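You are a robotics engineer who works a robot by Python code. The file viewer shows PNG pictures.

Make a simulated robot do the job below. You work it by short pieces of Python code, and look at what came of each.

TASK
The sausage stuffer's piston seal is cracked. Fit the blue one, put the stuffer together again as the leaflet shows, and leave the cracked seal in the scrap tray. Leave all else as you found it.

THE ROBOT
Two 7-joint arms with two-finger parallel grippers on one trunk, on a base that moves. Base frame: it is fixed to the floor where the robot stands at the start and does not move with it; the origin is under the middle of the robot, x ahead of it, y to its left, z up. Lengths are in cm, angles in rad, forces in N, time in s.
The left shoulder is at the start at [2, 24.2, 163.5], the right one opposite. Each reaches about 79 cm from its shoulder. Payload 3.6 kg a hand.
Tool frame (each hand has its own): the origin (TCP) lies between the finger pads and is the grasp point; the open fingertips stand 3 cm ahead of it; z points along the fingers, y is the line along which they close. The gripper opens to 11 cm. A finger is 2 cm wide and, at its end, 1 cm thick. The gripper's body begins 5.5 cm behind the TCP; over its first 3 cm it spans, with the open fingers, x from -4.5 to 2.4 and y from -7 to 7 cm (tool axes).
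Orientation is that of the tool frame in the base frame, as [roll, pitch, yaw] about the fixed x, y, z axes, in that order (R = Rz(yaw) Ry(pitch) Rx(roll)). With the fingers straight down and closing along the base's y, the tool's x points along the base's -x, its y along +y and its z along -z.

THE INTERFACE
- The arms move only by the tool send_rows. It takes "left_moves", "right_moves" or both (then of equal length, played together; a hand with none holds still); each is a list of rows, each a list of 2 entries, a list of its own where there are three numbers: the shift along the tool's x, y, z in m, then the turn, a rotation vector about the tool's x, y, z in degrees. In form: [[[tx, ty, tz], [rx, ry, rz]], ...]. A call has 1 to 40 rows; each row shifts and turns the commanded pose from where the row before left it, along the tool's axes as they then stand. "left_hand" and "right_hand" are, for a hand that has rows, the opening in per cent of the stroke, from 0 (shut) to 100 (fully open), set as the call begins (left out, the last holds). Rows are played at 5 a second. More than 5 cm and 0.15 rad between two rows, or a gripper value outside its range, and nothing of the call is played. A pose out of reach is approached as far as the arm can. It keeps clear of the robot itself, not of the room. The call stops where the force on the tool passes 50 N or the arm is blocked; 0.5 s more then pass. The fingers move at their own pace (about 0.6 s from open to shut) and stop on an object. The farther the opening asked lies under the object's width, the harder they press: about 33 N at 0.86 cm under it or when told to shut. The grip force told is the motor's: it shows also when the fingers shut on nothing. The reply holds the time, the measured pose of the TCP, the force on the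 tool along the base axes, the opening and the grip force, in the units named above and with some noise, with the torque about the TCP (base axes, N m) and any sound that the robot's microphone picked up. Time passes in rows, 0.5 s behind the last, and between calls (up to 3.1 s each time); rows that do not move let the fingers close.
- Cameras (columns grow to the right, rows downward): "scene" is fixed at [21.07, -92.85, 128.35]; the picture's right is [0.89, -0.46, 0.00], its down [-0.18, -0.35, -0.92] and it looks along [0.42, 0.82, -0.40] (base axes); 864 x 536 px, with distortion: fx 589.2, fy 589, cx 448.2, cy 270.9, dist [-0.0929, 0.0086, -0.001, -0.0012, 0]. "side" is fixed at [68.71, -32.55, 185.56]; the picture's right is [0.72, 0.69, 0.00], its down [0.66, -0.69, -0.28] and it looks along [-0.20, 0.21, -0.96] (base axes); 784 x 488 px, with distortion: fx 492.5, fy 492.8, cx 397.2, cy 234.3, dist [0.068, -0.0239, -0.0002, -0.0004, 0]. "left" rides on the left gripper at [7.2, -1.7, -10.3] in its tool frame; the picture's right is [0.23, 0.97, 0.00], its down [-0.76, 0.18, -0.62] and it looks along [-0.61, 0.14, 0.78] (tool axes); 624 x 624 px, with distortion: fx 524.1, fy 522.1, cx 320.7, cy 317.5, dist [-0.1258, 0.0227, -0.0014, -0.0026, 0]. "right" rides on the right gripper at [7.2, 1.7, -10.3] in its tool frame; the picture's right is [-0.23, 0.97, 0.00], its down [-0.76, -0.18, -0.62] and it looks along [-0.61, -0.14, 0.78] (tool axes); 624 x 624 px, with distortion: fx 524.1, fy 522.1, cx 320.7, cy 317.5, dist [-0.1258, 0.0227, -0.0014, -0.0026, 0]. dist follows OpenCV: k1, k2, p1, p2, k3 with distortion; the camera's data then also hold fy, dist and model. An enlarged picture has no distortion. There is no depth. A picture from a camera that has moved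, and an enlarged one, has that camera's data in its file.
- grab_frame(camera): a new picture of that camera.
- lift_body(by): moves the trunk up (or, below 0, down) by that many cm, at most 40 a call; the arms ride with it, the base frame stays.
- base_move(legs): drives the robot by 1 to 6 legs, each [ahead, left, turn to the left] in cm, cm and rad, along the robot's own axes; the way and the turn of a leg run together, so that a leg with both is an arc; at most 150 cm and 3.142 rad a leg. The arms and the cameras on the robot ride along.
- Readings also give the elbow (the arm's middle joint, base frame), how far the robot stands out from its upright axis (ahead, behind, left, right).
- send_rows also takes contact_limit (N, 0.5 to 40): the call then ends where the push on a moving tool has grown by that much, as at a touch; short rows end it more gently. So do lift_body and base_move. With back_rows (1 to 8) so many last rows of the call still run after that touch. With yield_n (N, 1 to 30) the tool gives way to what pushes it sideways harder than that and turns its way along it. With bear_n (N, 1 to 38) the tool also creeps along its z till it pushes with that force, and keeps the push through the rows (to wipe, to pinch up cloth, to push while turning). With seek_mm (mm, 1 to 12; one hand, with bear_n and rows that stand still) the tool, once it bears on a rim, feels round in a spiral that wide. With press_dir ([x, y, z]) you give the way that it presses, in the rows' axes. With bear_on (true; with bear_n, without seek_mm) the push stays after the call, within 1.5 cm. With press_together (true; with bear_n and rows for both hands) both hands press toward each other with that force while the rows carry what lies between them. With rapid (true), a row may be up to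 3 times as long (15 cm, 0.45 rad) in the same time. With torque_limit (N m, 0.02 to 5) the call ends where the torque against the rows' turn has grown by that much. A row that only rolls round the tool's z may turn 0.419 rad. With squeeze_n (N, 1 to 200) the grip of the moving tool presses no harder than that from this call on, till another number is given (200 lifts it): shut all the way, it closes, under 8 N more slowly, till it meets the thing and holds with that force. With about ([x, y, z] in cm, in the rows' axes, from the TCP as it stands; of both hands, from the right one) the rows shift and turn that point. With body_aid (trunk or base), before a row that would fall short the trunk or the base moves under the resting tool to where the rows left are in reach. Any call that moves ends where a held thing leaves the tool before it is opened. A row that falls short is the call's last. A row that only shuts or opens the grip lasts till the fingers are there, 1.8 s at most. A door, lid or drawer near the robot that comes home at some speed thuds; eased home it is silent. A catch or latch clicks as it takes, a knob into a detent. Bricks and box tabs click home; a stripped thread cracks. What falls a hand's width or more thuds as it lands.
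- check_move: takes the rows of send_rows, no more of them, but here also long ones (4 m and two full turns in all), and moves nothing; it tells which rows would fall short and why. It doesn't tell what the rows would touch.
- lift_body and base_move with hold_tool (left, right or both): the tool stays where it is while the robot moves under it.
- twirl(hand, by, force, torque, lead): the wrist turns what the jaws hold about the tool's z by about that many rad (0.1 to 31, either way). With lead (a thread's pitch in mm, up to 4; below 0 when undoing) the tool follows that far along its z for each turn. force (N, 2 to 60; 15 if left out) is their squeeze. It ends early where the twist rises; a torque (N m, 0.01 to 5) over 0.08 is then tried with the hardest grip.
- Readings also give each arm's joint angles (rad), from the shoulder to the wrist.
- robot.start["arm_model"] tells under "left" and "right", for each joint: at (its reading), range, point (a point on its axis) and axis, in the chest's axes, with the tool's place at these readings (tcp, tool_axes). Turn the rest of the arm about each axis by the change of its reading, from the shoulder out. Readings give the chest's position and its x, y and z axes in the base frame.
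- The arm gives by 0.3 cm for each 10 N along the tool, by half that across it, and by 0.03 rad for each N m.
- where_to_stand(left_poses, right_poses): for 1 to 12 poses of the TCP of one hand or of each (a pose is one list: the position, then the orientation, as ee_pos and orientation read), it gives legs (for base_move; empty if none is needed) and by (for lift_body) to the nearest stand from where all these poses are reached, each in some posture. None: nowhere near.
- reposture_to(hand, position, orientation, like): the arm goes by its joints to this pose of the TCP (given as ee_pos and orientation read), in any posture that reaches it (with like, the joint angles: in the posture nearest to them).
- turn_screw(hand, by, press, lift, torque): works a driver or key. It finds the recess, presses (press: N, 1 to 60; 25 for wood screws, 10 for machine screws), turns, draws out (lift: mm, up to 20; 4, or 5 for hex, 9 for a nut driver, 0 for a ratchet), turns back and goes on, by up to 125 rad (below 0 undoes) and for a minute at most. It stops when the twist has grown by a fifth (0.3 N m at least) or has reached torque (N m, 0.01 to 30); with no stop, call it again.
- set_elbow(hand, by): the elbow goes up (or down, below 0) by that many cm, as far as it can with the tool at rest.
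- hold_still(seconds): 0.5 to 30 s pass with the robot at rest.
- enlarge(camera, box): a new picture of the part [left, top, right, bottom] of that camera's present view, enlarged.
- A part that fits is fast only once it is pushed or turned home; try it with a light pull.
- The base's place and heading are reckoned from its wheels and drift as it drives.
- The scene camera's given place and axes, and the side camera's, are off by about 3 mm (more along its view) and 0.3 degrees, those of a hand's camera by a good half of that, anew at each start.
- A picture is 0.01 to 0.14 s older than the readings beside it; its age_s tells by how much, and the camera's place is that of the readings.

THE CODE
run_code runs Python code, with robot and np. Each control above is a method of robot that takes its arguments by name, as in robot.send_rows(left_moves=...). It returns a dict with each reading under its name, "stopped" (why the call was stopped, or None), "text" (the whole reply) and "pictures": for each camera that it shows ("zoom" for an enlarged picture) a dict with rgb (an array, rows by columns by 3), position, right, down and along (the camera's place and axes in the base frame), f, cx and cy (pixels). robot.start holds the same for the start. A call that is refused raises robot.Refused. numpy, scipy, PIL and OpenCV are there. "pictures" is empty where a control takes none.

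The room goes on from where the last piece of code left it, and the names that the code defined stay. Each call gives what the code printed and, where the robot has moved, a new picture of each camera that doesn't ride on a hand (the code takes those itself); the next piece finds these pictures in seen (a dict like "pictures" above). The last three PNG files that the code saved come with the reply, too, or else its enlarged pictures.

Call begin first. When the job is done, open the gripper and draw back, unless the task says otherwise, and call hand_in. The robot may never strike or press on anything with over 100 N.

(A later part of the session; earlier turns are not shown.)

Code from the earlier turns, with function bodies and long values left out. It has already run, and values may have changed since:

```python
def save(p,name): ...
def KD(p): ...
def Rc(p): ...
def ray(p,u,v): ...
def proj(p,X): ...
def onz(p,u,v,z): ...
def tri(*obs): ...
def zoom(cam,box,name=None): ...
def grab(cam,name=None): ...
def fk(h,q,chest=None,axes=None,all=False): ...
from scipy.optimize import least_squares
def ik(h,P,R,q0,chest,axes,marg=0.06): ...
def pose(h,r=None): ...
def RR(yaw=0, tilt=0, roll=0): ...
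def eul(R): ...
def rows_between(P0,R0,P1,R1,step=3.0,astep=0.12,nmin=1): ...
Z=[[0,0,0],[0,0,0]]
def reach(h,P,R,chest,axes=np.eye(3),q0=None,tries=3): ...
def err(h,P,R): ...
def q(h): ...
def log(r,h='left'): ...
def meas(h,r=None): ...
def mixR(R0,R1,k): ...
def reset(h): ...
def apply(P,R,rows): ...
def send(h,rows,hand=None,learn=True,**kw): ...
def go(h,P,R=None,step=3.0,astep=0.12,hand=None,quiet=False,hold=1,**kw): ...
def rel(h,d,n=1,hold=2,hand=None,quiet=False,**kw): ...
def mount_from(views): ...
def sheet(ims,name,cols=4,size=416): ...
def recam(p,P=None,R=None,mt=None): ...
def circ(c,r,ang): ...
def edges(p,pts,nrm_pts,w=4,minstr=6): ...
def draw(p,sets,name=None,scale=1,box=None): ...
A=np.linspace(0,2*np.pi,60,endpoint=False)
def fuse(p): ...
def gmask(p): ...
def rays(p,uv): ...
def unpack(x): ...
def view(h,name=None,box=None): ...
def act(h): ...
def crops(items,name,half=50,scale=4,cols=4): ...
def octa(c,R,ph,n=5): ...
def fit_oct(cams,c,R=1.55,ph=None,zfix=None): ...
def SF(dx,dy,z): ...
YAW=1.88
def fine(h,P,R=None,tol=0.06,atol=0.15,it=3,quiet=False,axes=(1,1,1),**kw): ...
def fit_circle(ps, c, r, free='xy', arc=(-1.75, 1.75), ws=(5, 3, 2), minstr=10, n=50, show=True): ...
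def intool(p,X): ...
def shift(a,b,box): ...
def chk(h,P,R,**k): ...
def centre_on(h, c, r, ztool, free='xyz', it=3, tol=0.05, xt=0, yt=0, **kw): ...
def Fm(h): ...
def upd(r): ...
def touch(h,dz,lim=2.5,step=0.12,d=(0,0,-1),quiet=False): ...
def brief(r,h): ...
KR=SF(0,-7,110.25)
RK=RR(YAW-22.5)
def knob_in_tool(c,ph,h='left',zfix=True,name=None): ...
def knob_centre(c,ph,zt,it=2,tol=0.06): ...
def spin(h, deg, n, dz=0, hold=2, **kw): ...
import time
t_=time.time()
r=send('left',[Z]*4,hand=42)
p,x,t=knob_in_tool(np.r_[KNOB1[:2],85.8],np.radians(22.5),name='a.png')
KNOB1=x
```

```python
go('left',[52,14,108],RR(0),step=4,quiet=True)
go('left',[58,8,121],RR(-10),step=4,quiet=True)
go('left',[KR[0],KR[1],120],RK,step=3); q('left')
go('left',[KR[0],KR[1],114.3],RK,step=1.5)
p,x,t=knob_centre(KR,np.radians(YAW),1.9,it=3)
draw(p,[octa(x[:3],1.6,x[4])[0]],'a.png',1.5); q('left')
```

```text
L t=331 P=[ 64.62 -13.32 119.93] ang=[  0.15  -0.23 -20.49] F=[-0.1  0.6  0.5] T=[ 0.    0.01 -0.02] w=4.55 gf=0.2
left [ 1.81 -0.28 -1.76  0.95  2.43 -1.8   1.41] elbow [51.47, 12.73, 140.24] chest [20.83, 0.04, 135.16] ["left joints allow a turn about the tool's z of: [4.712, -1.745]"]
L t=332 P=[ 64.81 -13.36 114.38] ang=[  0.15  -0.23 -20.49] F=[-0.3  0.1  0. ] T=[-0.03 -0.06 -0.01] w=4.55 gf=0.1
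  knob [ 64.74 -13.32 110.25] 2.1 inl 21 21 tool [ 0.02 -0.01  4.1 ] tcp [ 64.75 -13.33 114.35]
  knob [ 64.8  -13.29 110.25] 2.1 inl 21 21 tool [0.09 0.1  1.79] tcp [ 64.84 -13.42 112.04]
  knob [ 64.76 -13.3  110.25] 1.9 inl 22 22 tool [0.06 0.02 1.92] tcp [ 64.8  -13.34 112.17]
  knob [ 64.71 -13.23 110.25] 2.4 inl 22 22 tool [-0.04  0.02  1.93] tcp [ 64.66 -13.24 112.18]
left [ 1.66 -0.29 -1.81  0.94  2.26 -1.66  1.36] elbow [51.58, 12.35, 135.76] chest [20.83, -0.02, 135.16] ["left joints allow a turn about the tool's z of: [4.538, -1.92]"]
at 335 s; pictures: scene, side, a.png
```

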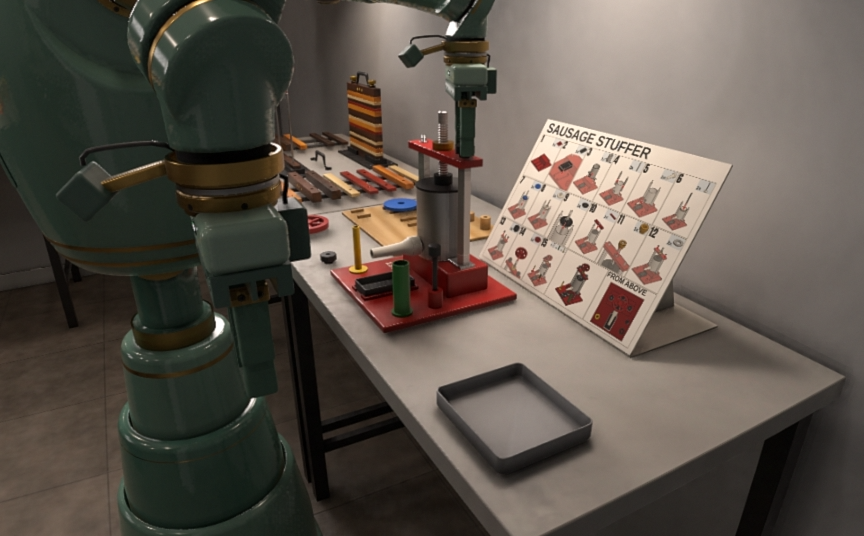

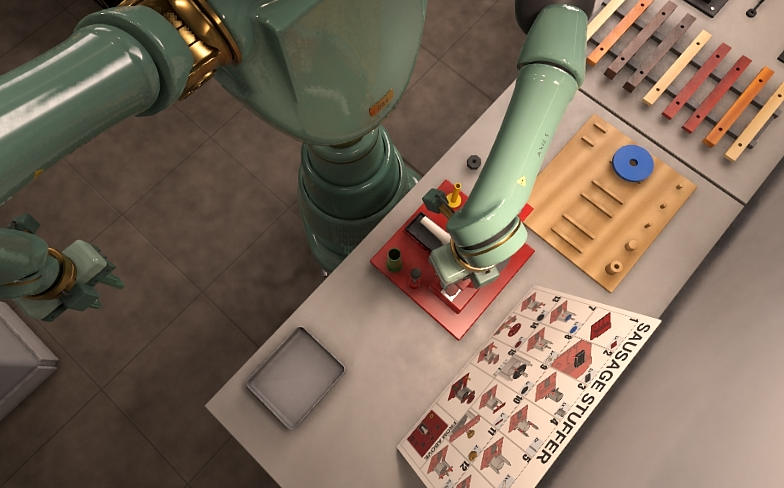

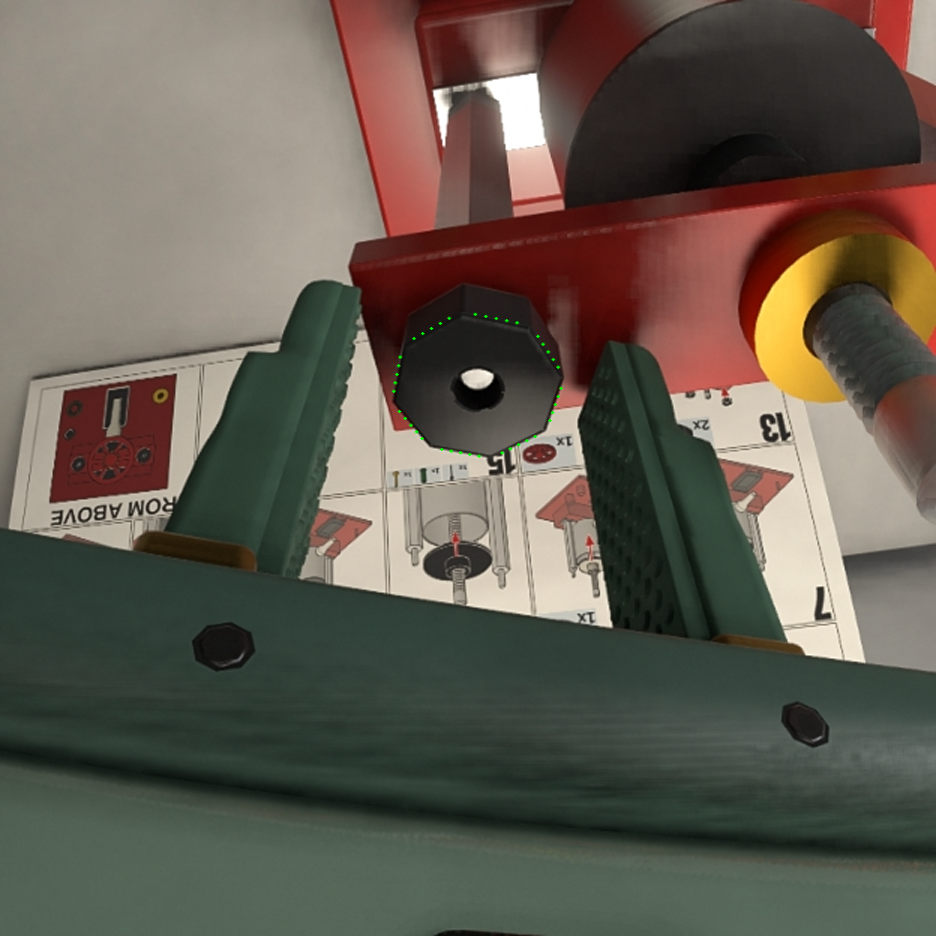

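```python
r=send('left',[Z]*6,hand=0,squeeze_n=12); brief(r,'left')
r=send('left',[Z]*3,hand=0,squeeze_n=200); brief(r,'left')
for i in range(8):
    r=spin('left',1.5 if i<4 else 5,1,hold=1,torque_limit=0.8)
    if r['stopped']: break
r=upd(robot.twirl(hand='left',by=-15.0,force=15,lead=-1.25)); reset('left'); brief(r,'left'); q('left')
z1=zoom('scene',[425,115,495,170],'c.png')
```

```text
L t=338 P=[ 64.84 -13.29 112.17] ang=[ -0.15   0.06 -20.37] F=[ 1.03 -0.5   0.67] T=[0.   0.02 0.03] w=2.92 gf=9.6
L t=339 P=[ 64.84 -13.29 112.17] ang=[ -0.15   0.06 -20.37] F=[ 2.12 -0.8   1.59] T=[-0.02 -0.05 -0.02] w=2.88 gf=32.2
L t=339 P=[ 64.85 -13.29 112.17] ang=[ -0.15  -0.06 -19.69] F=[ 1.3 -0.3  1.4] T=[ 0.01 -0.05 -0.15] w=2.88 gf=32.0
L t=340 P=[ 64.85 -13.29 112.17] ang=[ -0.09  -0.06 -17.97] F=[ 1.2 -2.   0. ] T=[ 0.02 -0.07 -0.16] w=2.88 gf=31.4
L t=340 P=[ 64.85 -13.29 112.17] ang=[ -0.03   0.   -16.25] F=[ 1.9 -1.  -0.3] T=[ 0.01 -0.06 -0.06] w=2.88 gf=32.2
L t=341 P=[ 64.85 -13.29 112.17] ang=[ -0.15  -0.11 -14.99] F=[ 0.4 -2.1  0.6] T=[-0.02  0.03 -0.09] w=2.88 gf=32.3
L t=341 P=[ 64.85 -13.3  112.17] ang=[-0.15 -0.11 -9.83] F=[ 1.6 -0.5  1.4] T=[ 0.   -0.02 -0.09] w=2.88 gf=32.2
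L t=342 P=[ 64.84 -13.3  112.17] ang=[-0.15  0.   -4.79] F=[ 1.5 -0.9  1.8] T=[-0.03 -0.04 -0.12] w=2.88 gf=32.3
L t=342 P=[ 64.84 -13.3  112.17] ang=[-0.09 -0.23  0.15] F=[ 1.5 -0.9  2.7] T=[ 0.   -0.02 -0.13] w=2.88 gf=32.8
L t=343 P=[ 64.84 -13.3  112.17] ang=[-0.09 -0.11  5.31] F=[ 2.4 -1.2  2.1] T=[-0.04 -0.04 -0.07] w=2.88 gf=31.9
L t=410 P=[ 64.66 -13.33 112.68] ang=[  0.32  -0.46 -34.93] F=[ 0.21 -0.25 -0.11] T=[-0.01 -0.01 -0.01] w=4.52 gf=0.0
    fingers rolled: -14.992 | strokes: 6
left [ 1.44 -0.28 -1.41  0.95  1.97 -2.    1.26] elbow [51.52, 12.91, 130.22] chest [20.92, -0.03, 135.14] []
at 410 s; pictures: scene, side, c.png
```

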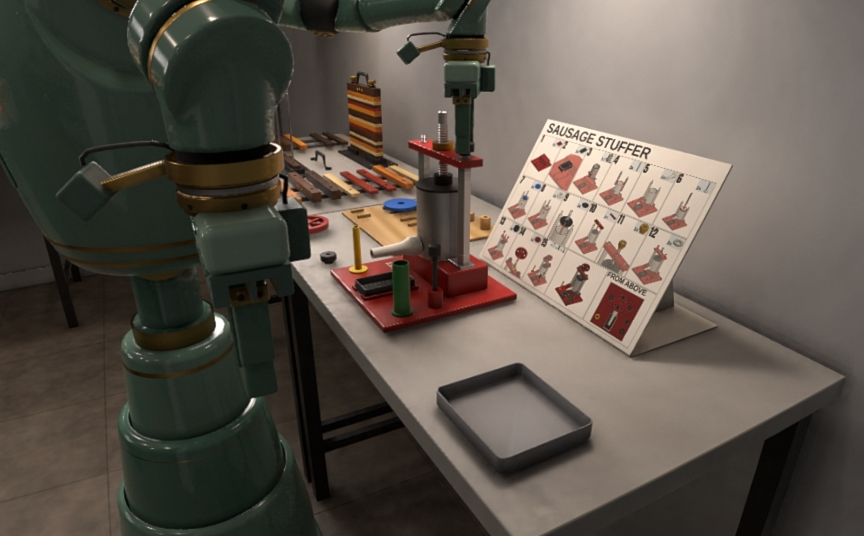

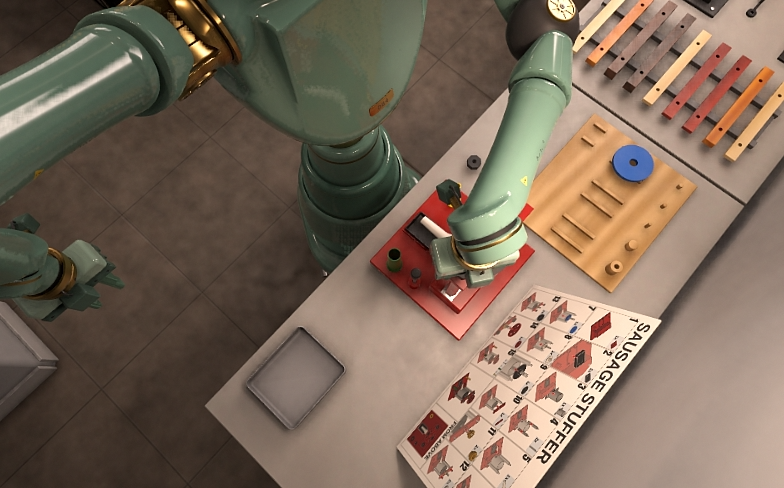

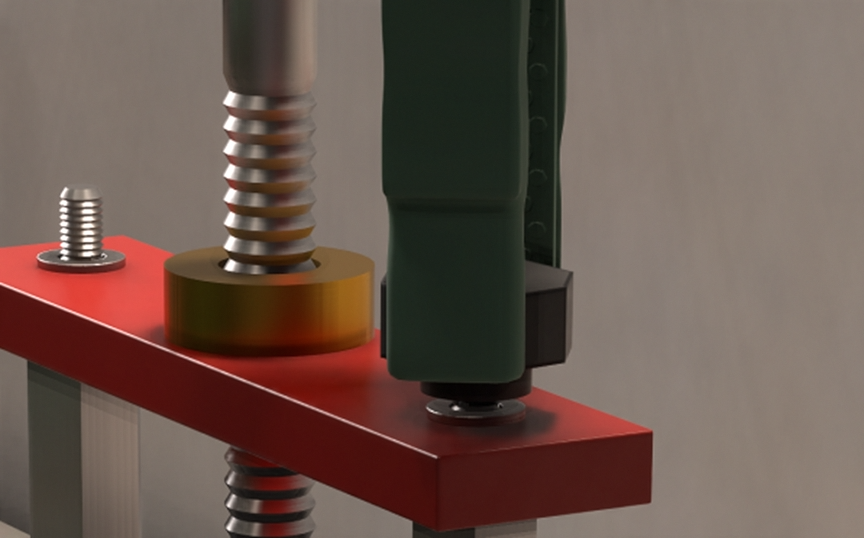

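```python
r=upd(robot.twirl(hand='left',by=-15.0,force=15,lead=-1.25)); reset('left'); brief(r,'left'); q('left')
z1=zoom('scene',[425,115,495,170],'c.png'); p=view('left','a.png')
```

```text
L t=453 P=[ 64.71 -13.37 113.34] ang=[-0.03 -0.69 65.12] F=[ 0.3  0.4 -0.4] T=[0.01 0.   0.03] w=2.9 gf=12.2 STOP it has come off its thread and is still held
    fingers rolled: -11.17 | strokes: 5 | stopped: it has come off its thread and is still held
left [ 1.55 -0.28 -1.58  0.93  2.12 -1.88  2.96] elbow [51.78, 12.45, 133.64] chest [20.92, -0.03, 135.14] []
at 453 s; pictures: scene, side, c.png, a.png
```

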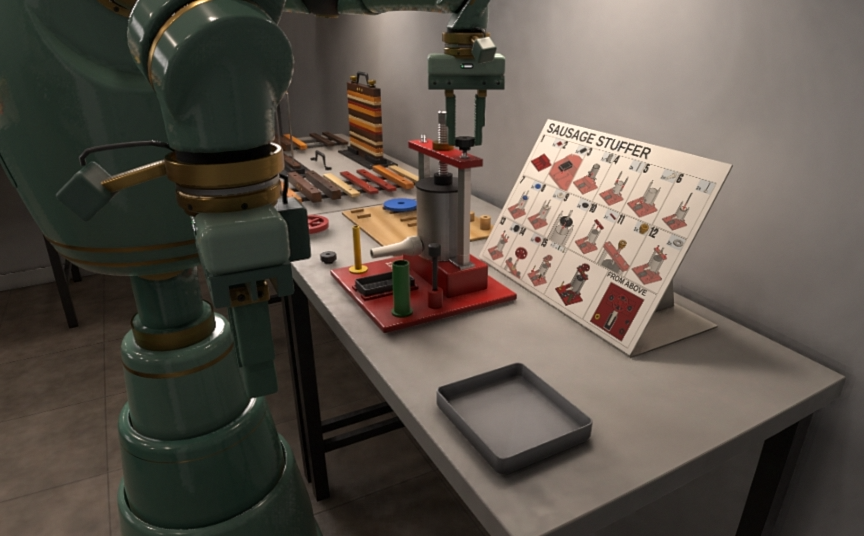

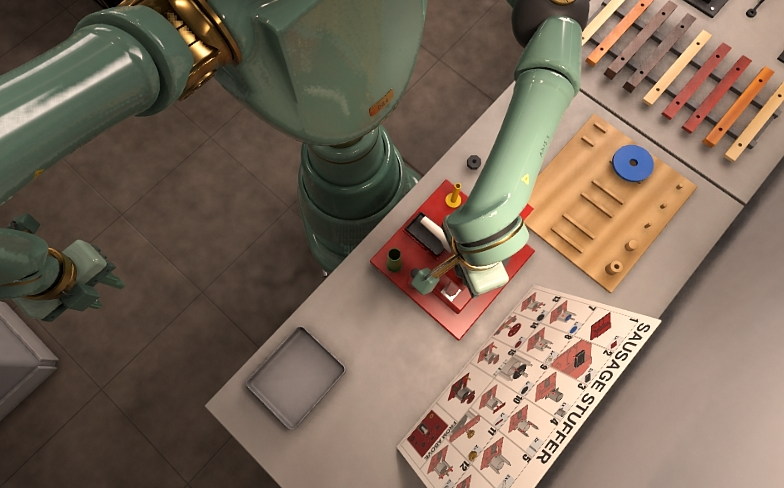

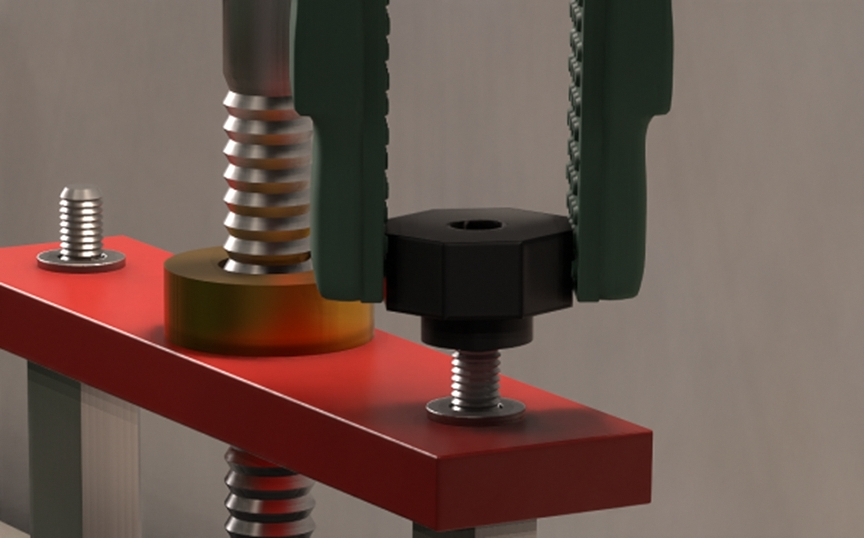

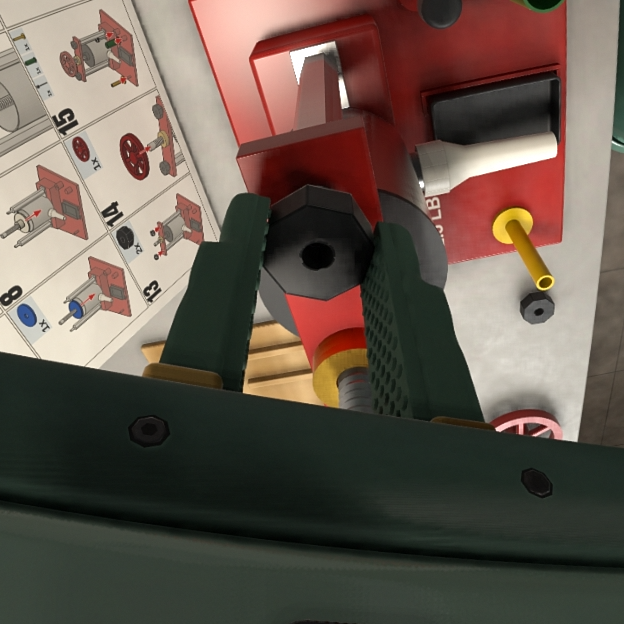

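```python
rel('left',[0,0,1.0],n=4,contact_limit=5,learn=False)
rel('left',[0,0,6.5],n=3)
go('left',[58,10,120.5],RR(0),step=2.5,astep=0.14)
go('left',[49,22,104],RR(0),step=2.5); q('left')
go('left',[49,22,88.6],RR(0),step=2)
touch('left',1.8)
r=send('left',[Z]*4,hand=42); brief(r,'left')
p=view('left'); KNOB2=p['est'][0]+p['est'][1]@[0,0,1.9]; print(KNOB2)
rel('left',[0,0,3],n=3)
p,x,t=knob_in_tool(np.r_[KNOB2[:2],85.8],np.radians(22.5),name='a.png'); KNOB2=x
ZREF=zoom('scene',[400,105,495,170],'c.png')
```

```text
L t=454 P=[ 64.72 -13.33 114.28] ang=[ 0.03 -0.69 65.12] F=[ 0.34  0.23 -0.19] T=[ 0.   -0.03  0.  ] w=2.87 gf=32.0
L t=456 P=[ 64.52 -13.22 120.95] ang=[ 0.03 -0.69 65.12] F=[-0.1   0.14  0.04] T=[ 0.01  0.01 -0.01] w=2.87 gf=32.4
L t=458 P=[ 58.22   9.79 120.31] ang=[ 0.26 -0.17  0.21] F=[ 0.5 -0.2 -0.1] T=[-0.01 -0.02  0.01] w=2.87 gf=32.1
L t=461 P=[ 48.65  21.91 104.  ] ang=[ 0.15 -0.17  0.09] F=[0.1 0.1 0. ] T=[-0.04 -0.02 -0.02] w=2.87 gf=32.6
left [ 0.95  1.01 -1.32  2.35  1.72 -1.92  1.92] elbow [38.5, 49.06, 123.88] chest [20.92, -0.16, 135.24] ["left joints allow a turn about the tool's z of: [4.887, -1.047]"]
L t=463 P=[48.96 21.84 88.41] ang=[ 0.15 -0.17  0.09] F=[ 0.3 -0.6 -0.2] T=[0.   0.01 0.01] w=2.87 gf=31.7
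L t=465 P=[49.01 22.14 87.76] ang=[ 0.15 -0.17  0.09] F=[-0.3  0.3  0.4] T=[ 0.05 -0.02  0.01] w=2.87 gf=31.8 STOP stopped in row 8 (left hand): the force on the tool changed by as much as w
touch L t=466 P=[48.91 22.09 87.72] ang=[ 0.15 -0.17  0.09] F=[-0.41  0.23  1.37] T=[ 0.   -0.01 -0.03] w=2.87 gf=31.1
L t=467 P=[49.01 22.11 87.75] ang=[ 0.15 -0.06  0.09] F=[-0.18 -0.12  0.14] T=[-0.03  0.    0.  ] w=4.56 gf=0.1
[48.97 22.08 85.79]
L t=468 P=[48.88 22.1  90.9 ] ang=[ 0.15 -0.17  0.09] F=[0.18 0.25 0.17] T=[-0.01  0.    0.  ] w=4.56 gf=0.1
  knob [48.94 22.05 85.8 ] 22.8 inl 22 22 tool [-0.03  0.04  5.09] tcp [48.9  22.   90.89]
at 468 s; pictures: scene, side, a.png, c.png
```

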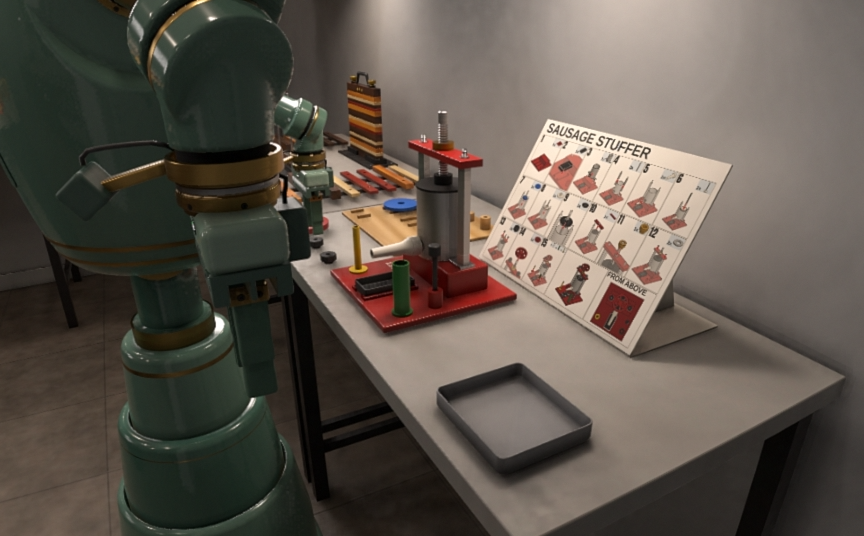

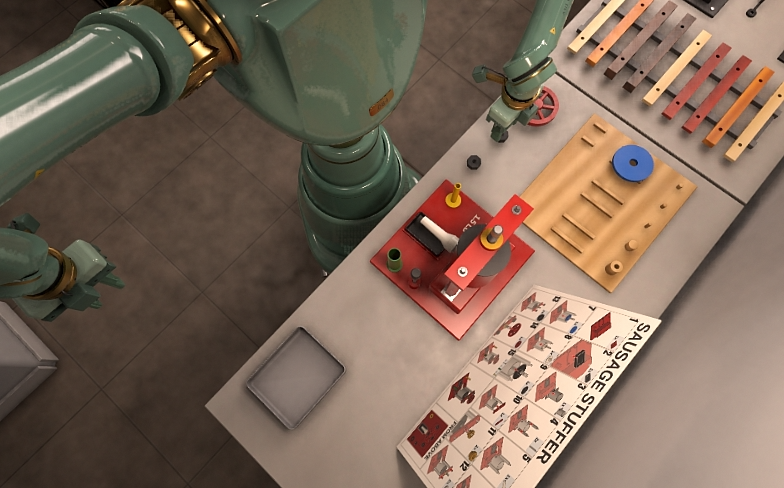

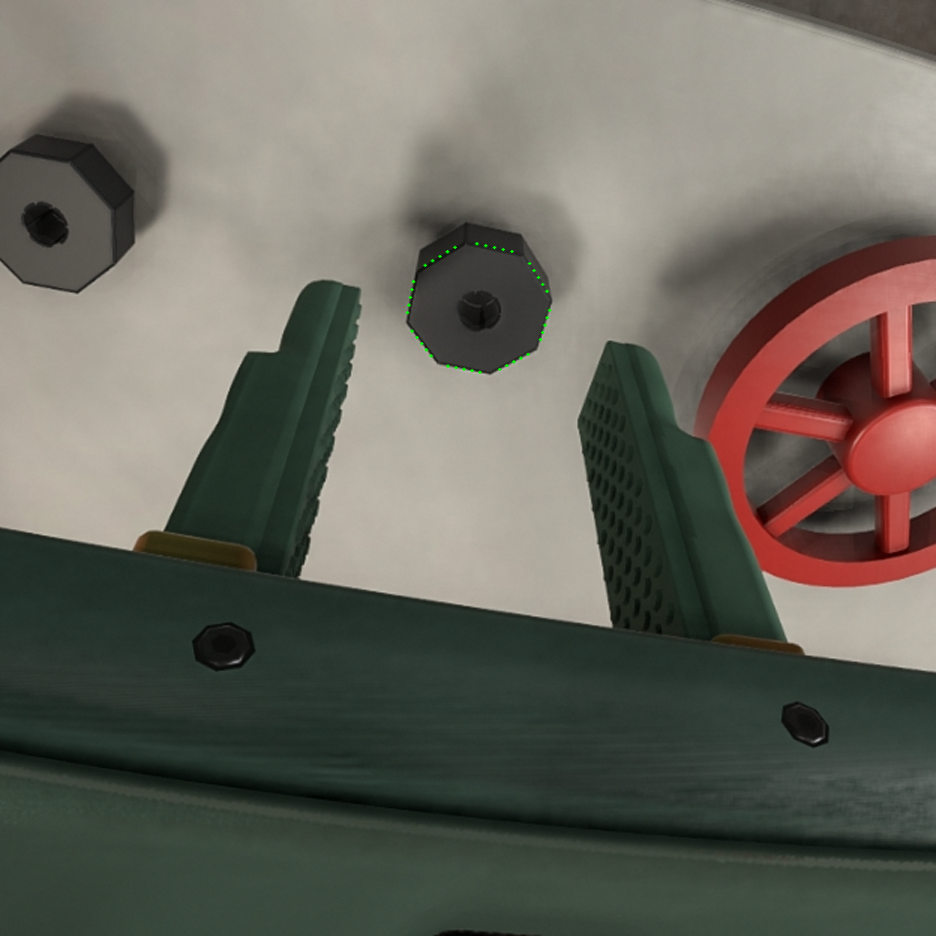

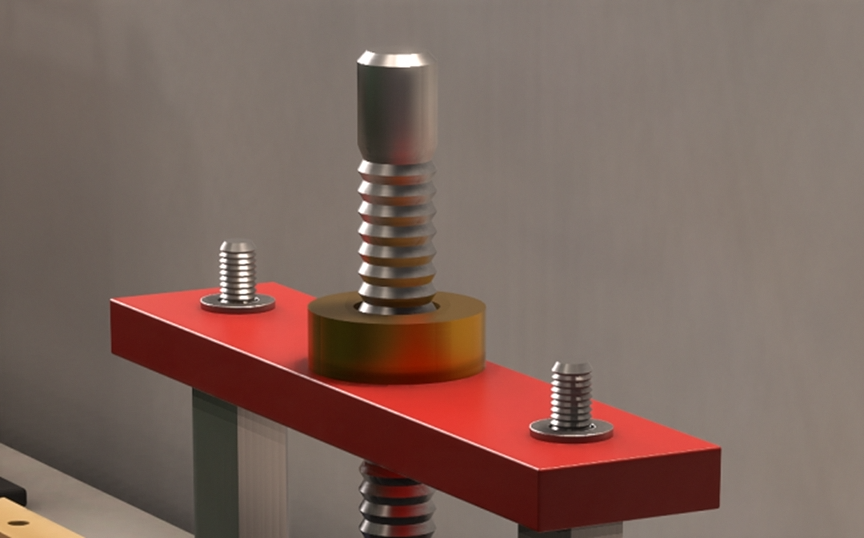

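```python
go('left',[52,20,108],RR(0),step=4,quiet=True)
go('left',[58,8,121],RR(0),step=4,quiet=True,hand=55)
def zview(h,X,half=40,name=None,p=None):
    p=p or view(h); u,v=proj(p,X); u=np.clip(u,half,624-half); v=np.clip(v,half,624-half)
    return view(h,name,[u-half,v-half,u+half,v+half])
SL=SF(0,7,109.75);SR=SF(0,-7,109.75)
BV=[];ZV=[]
for P,R in [([66,-6.3,119.5],RR(0)),([64.5,-6.3,119.5],RR(-35)),([64.5,-3,119.5],RR(YAW-90))]:
    go('left',P,R); p=view('left'); BV.append(p)
    ZV.append([zview('left',X-[0,0,0.7],45,p=p) for X in (SL,SR,SF(0,0,113))])
sheet([z for zs in ZV for z in zs],'a.png',3,500)
sheet(BV,'b.png',3,560)
```

```text
L t=473 P=[ 66.06  -6.63 119.38] ang=[-0.38  0.23  0.09] F=[ 0.3 -0.1 -0.8] T=[ 0.02 -0.02 -0.01] w=6.06 gf=0.1
L t=474 P=[ 64.33  -6.34 119.42] ang=[ -0.03   0.   -35.5 ] F=[ 0.2 -0.4  0.2] T=[ 0.   -0.03  0.  ] w=6.06 gf=0.1
L t=476 P=[ 64.49  -2.98 119.38] ang=[ -0.09  -0.23 -88.38] F=[-0.1  0.   0.3] T=[-0.02 -0.02 -0.01] w=6.06 gf=0.1
at 476 s; pictures: scene, side, a.png, b.png
```

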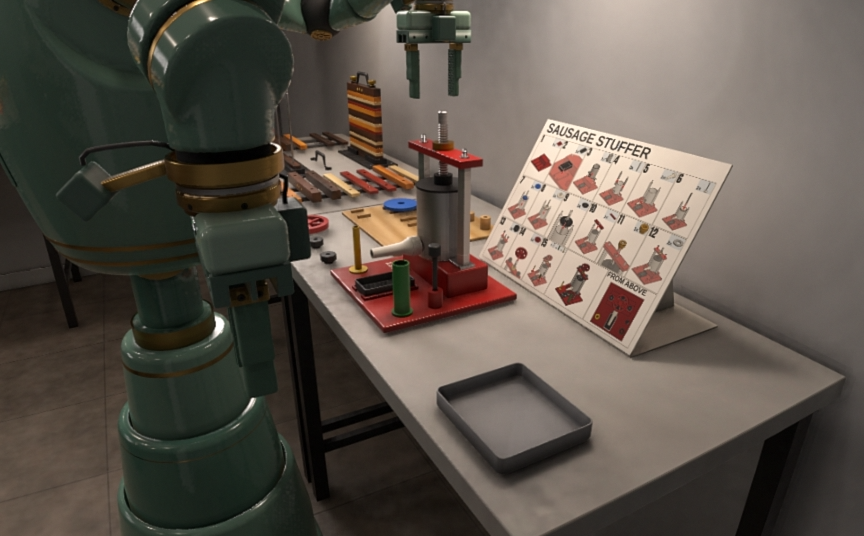

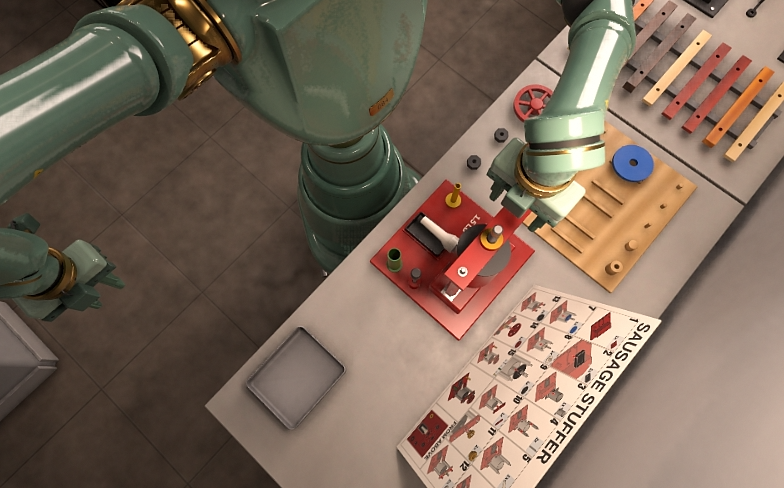

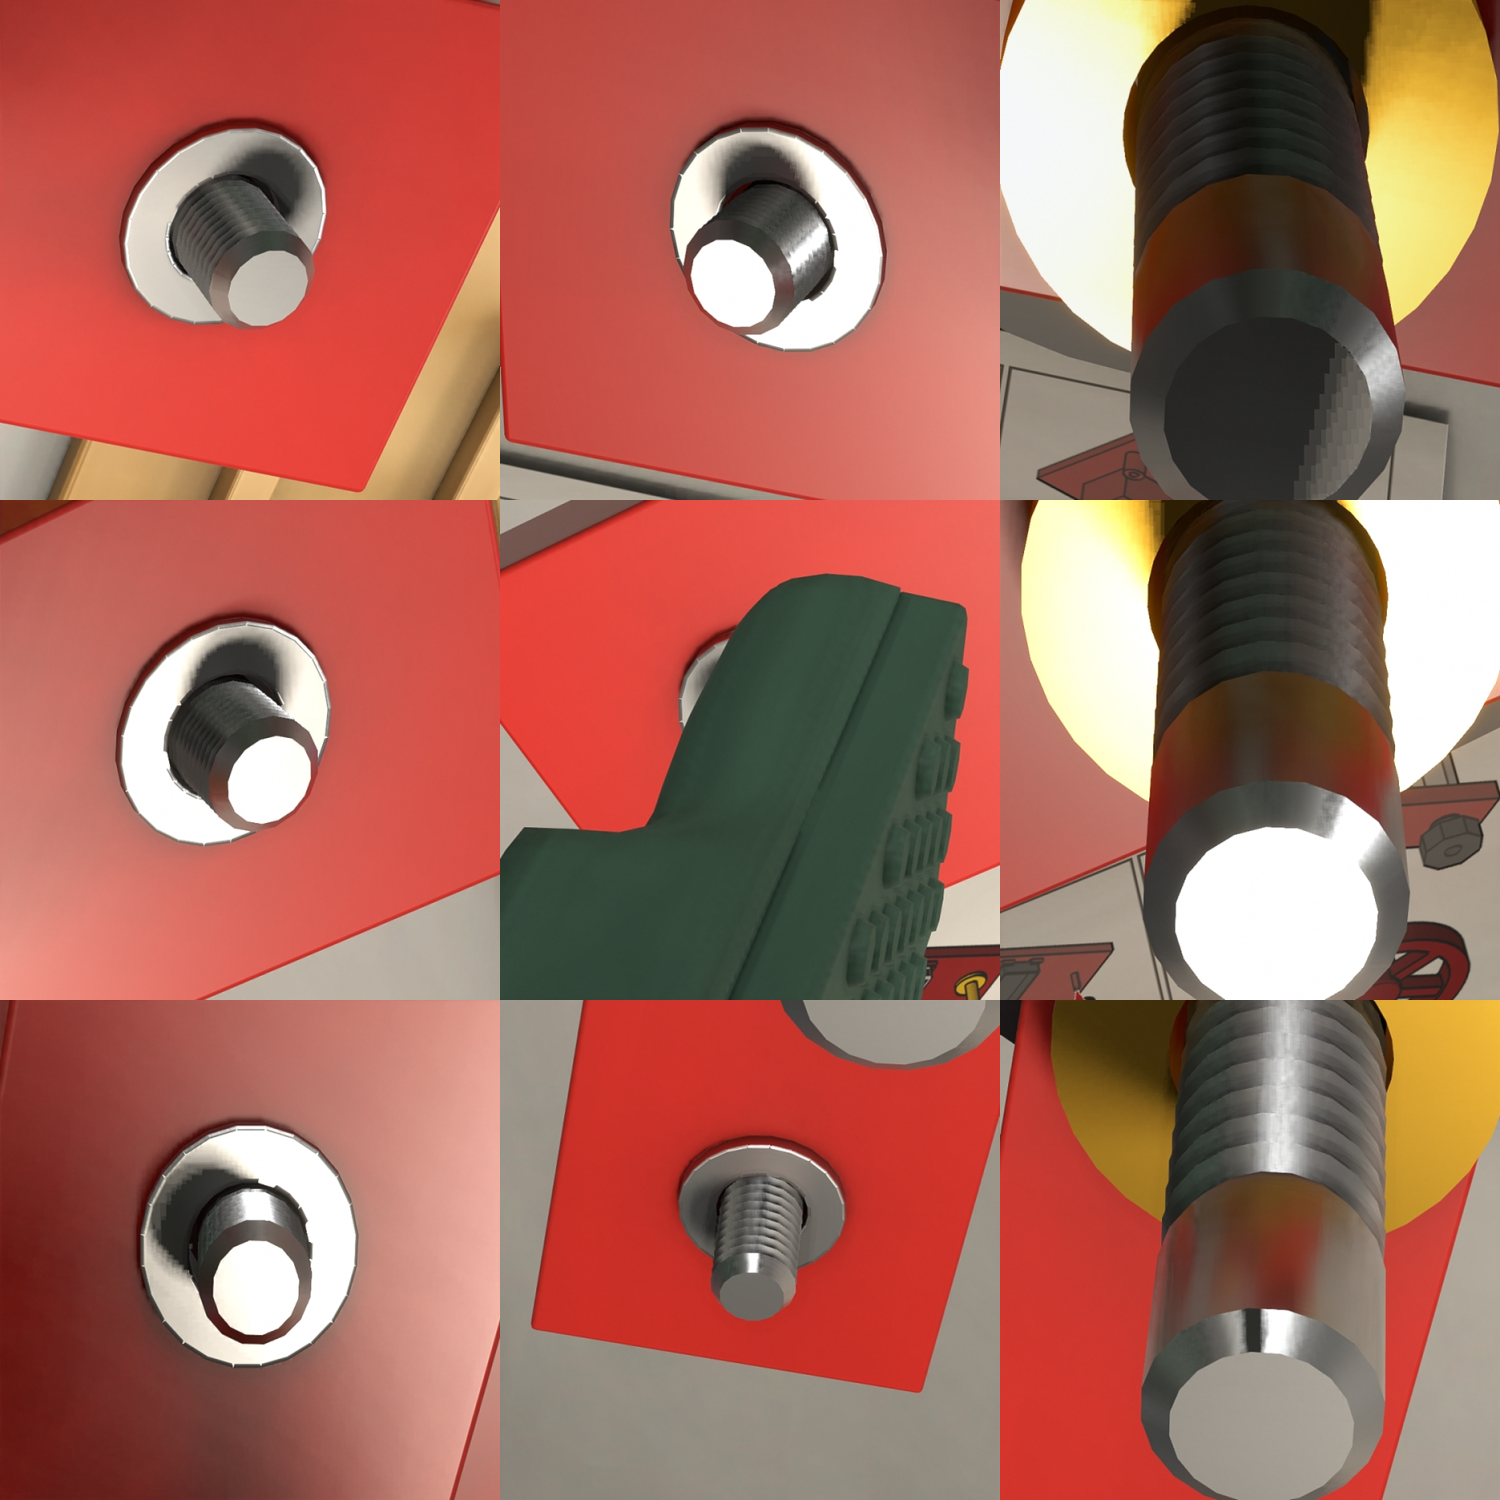

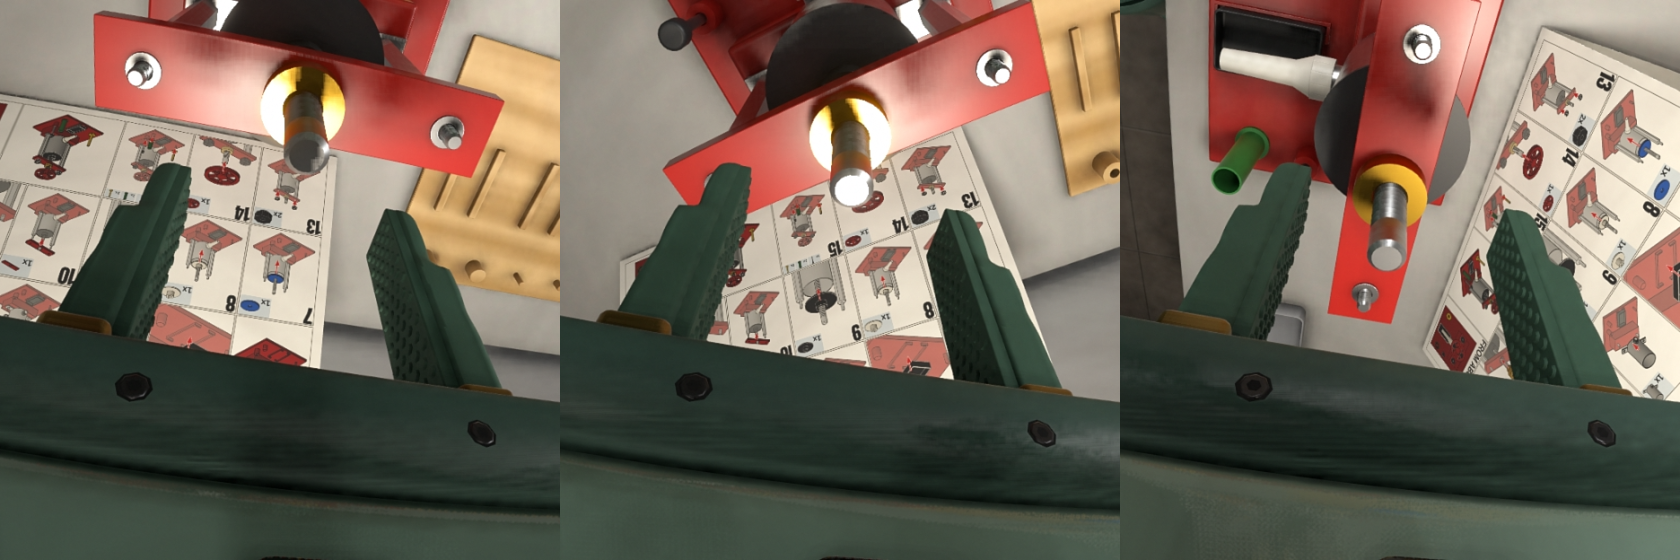

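```python
def rectpts(x,L,W):
    c=x[:3];a=x[3];u=np.array([np.cos(a),np.sin(a),0]);v=np.array([-np.sin(a),np.cos(a),0]);pts=[];nr=[];dd=[];ids=[]
    for k,(n,t,hw,hl,m) in enumerate(((u,v,W/2,L/2,40),(-u,v,W/2,L/2,40),(v,u,L/2,W/2,14),(-v,u,L/2,W/2,14))):
        for s in np.linspace(-hl+0.25,hl-0.25,m): pts.append(c+n*hw+t*s);nr.append(n);ids.append(k)
    return np.array(pts),np.array(nr),np.array(ids)
def fit_rect(ps,c,yaw,L=18.2,W=4.0,free=(0,1,3),ws=(5,3,1.5),faronly=False,show=True):
    if isinstance(ps,dict): ps=[ps]
    x=np.r_[c,yaw,L,W]; idx=list(free)
    for w in ws:
        obs=[]
        for p in ps:
            pts,nr,ids=rectpts(x,x[4],x[5]); e,ok=edges(p,pts,pts+0.05*nr,w=w,minstr=10)
            if faronly: ok&=(nr*(pts-p['position'])).sum(1)>0
            if ok.any(): obs.append((p,rays(p,e[ok])@Rc(p).T,ids[ok]))
        def f(y):
            z=x.copy();z[idx]=y;o=[]
            for p,D,ids in obs:
                Q=p['position']+D*((z[2]-p['position'][2])/D[:,2])[:,None]-z[:3]; an=z[3]+np.array([0,np.pi,np.pi/2,-np.pi/2])[ids]
                o.append(Q[:,0]*np.cos(an)+Q[:,1]*np.sin(an)-np.array([z[5],z[5],z[4],z[4]])[ids]/2)
            return np.concatenate(o)
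        s=least_squares(f,x[idx],loss='cauchy',f_scale=0.015); x[idx]=s.x
    if show: print('rect',x[:3],round(np.degrees(x[3]),2),x[4:],'inl',(np.abs(s.fun)<0.025).sum(),'/',len(s.fun))
    return x
BAR=fit_rect(BV,SF(0,0,108.33),np.radians(YAW),free=(0,1,2,3,4,5))
for p in BV: fit_rect(p,BAR[:3],BAR[3],BAR[4],BAR[5])
full=(-3.1,3.1)
for j,(nm,X) in enumerate((('L',SL),('R',SR))):
    ps=[ZV[i][j] for i in range(3) if not(i==1 and j==1)]
    print(nm,'washer'); w_=fit_circle(ps,np.r_[X[:2],108.48],0.8,'xyz',arc=(-2.2,2.2),ws=(3,2,1))
    print(nm,'stud'); s_=fit_circle(ps,np.r_[X[:2],109.72],0.28,'xyzr',arc=full,ws=(3,2,1))
print('rod tip'); RT=fit_circle(BV,SF(0,0,114.65),0.56,'xyzr',arc=full,ws=(5,3,2))
print('bush'); BU=fit_circle(BV,SF(0,0,109.55),1.75,'xyzr',arc=(-2,2))
sheet([draw(p,[rectpts(BAR,BAR[4],BAR[5])[0],circ(RT[:3],RT[3],A),circ(BU[:3],BU[3],A)]) for p in BV],'b.png',3,600)
```

```text
rect [ 64.53  -6.28 108.35] 2.04 [18.26  3.95] inl 207 / 221
rect [ 64.54  -6.28 108.35] 2.04 [18.26  3.95] inl 65 / 66
rect [ 64.53  -6.3  108.35] 2.03 [18.26  3.95] inl 70 / 72
rect [ 64.52  -6.27 108.35] 2.15 [18.26  3.95] inl 81 / 82
L washer
circle [ 64.28   0.7  108.48   0.8 ] inl 106 / 108
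L stud
circle [ 64.31   0.69 109.78   0.3 ] inl 102 / 103
R washer
circle [ 64.8  -13.25 108.52   0.8 ] inl 69 / 72
R stud
circle [ 64.79 -13.29 109.72   0.3 ] inl 94 / 95
rod tip
circle [ 64.64  -6.2  114.52   0.6 ] inl 109 / 127
bush
circle [ 64.62  -6.22 109.52   1.8 ] inl 86 / 116
at 476 s; pictures: b.png
```

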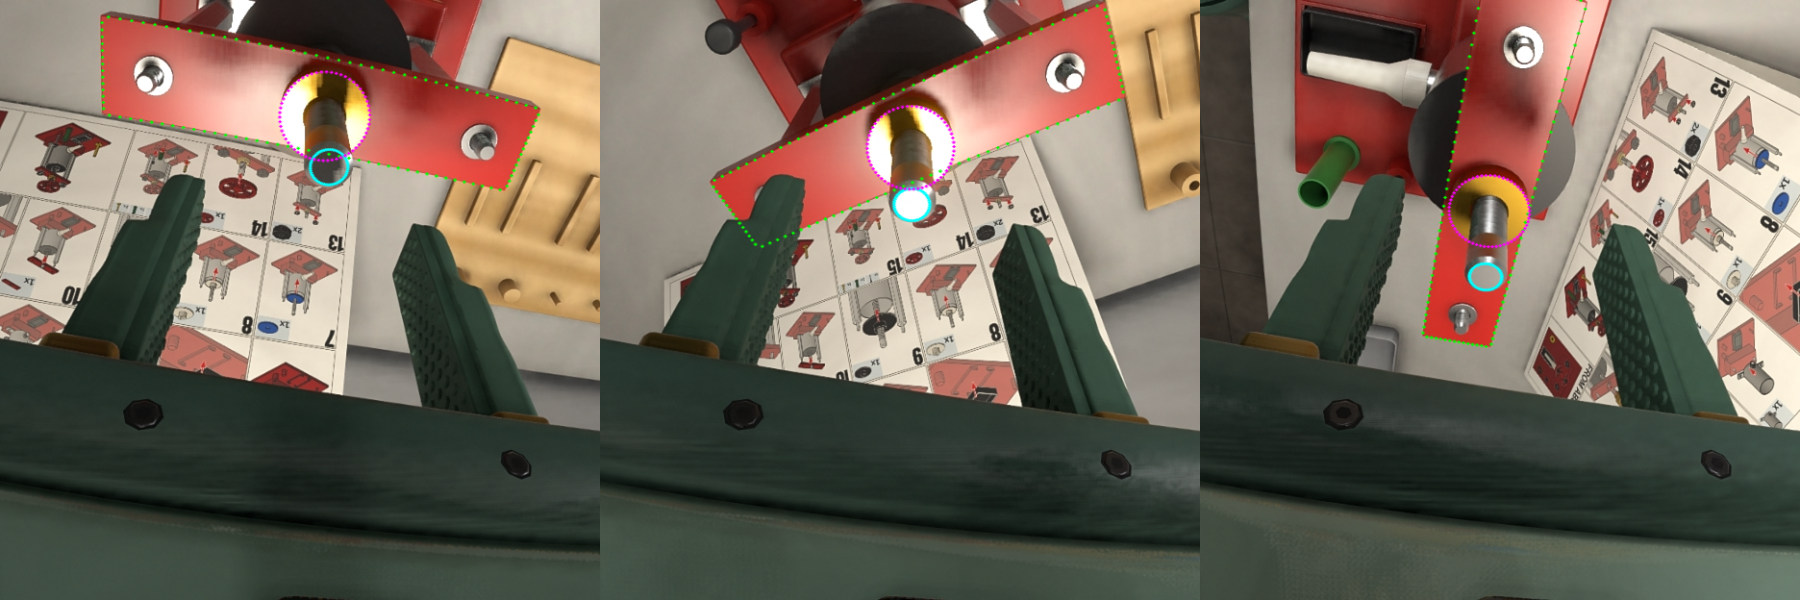

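```python
YAW=1.98; CEN=np.array([64.55,-6.29,0])
STL=np.array([64.31,0.70,109.75]); STR=np.array([64.79,-13.29,109.75])
RB=RR(YAW-90)
go('left',CEN+[0,0,119],RB,hand=52)
go('left',CEN+[0,0,113],RB,step=1.0,contact_limit=5)
def bar_in_tool(c,yaw,name=None,free=(0,1,3)):
    p=view('left'); x=fit_rect(p,c,yaw,BAR[4],BAR[5],free=free,show=False)
    Rt=p['est'][1]; dy=np.degrees(x[3]-np.arctan2(Rt[1,1],Rt[0,1])); t=intool(p,x[:3])
    print('  bar',x[:3],round(np.degrees(x[3]),2),'tool',t,'dyaw',round(dy,2),'tcp',p['est'][0],'tilt',np.degrees(Rt[:2,2]))
    if name: draw(p,[rectpts(x,x[4],x[5])[0]],name,1.5)
    return p,x,t,dy
p,x,t,dy=bar_in_tool(BAR[:3],BAR[3],'a.png')
zoom('scene',[395,85,495,175],'b.png'); q('left')
```

```text
L t=477 P=[ 64.62  -6.21 118.99] ang=[ -0.21  -0.11 -88.38] F=[0.  0.4 0.8] T=[-0.01 -0.05 -0.04] w=5.7 gf=0.1
L t=480 P=[ 64.64  -6.33 113.01] ang=[ -0.21  -0.23 -88.38] F=[ 0.9  0.2 -0.3] T=[0.01 0.01 0.02] w=5.7 gf=0.0
  bar [ 64.51  -6.09 108.35] 2.03 tool [ 0.24 -0.16  4.77] dyaw 0.38 tcp [ 64.69  -6.31 113.11] tilt [-0.17 -0.26]
left [ 1.24 -0.08 -1.14  1.28  1.95 -2.37  0.54] elbow [52.26, 19.0, 124.98] chest [20.91, -0.11, 135.4] ["left joints allow a turn about the tool's z of: [3.665, -3.142]"]
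at 480 s; pictures: scene, side, a.png, b.png
```

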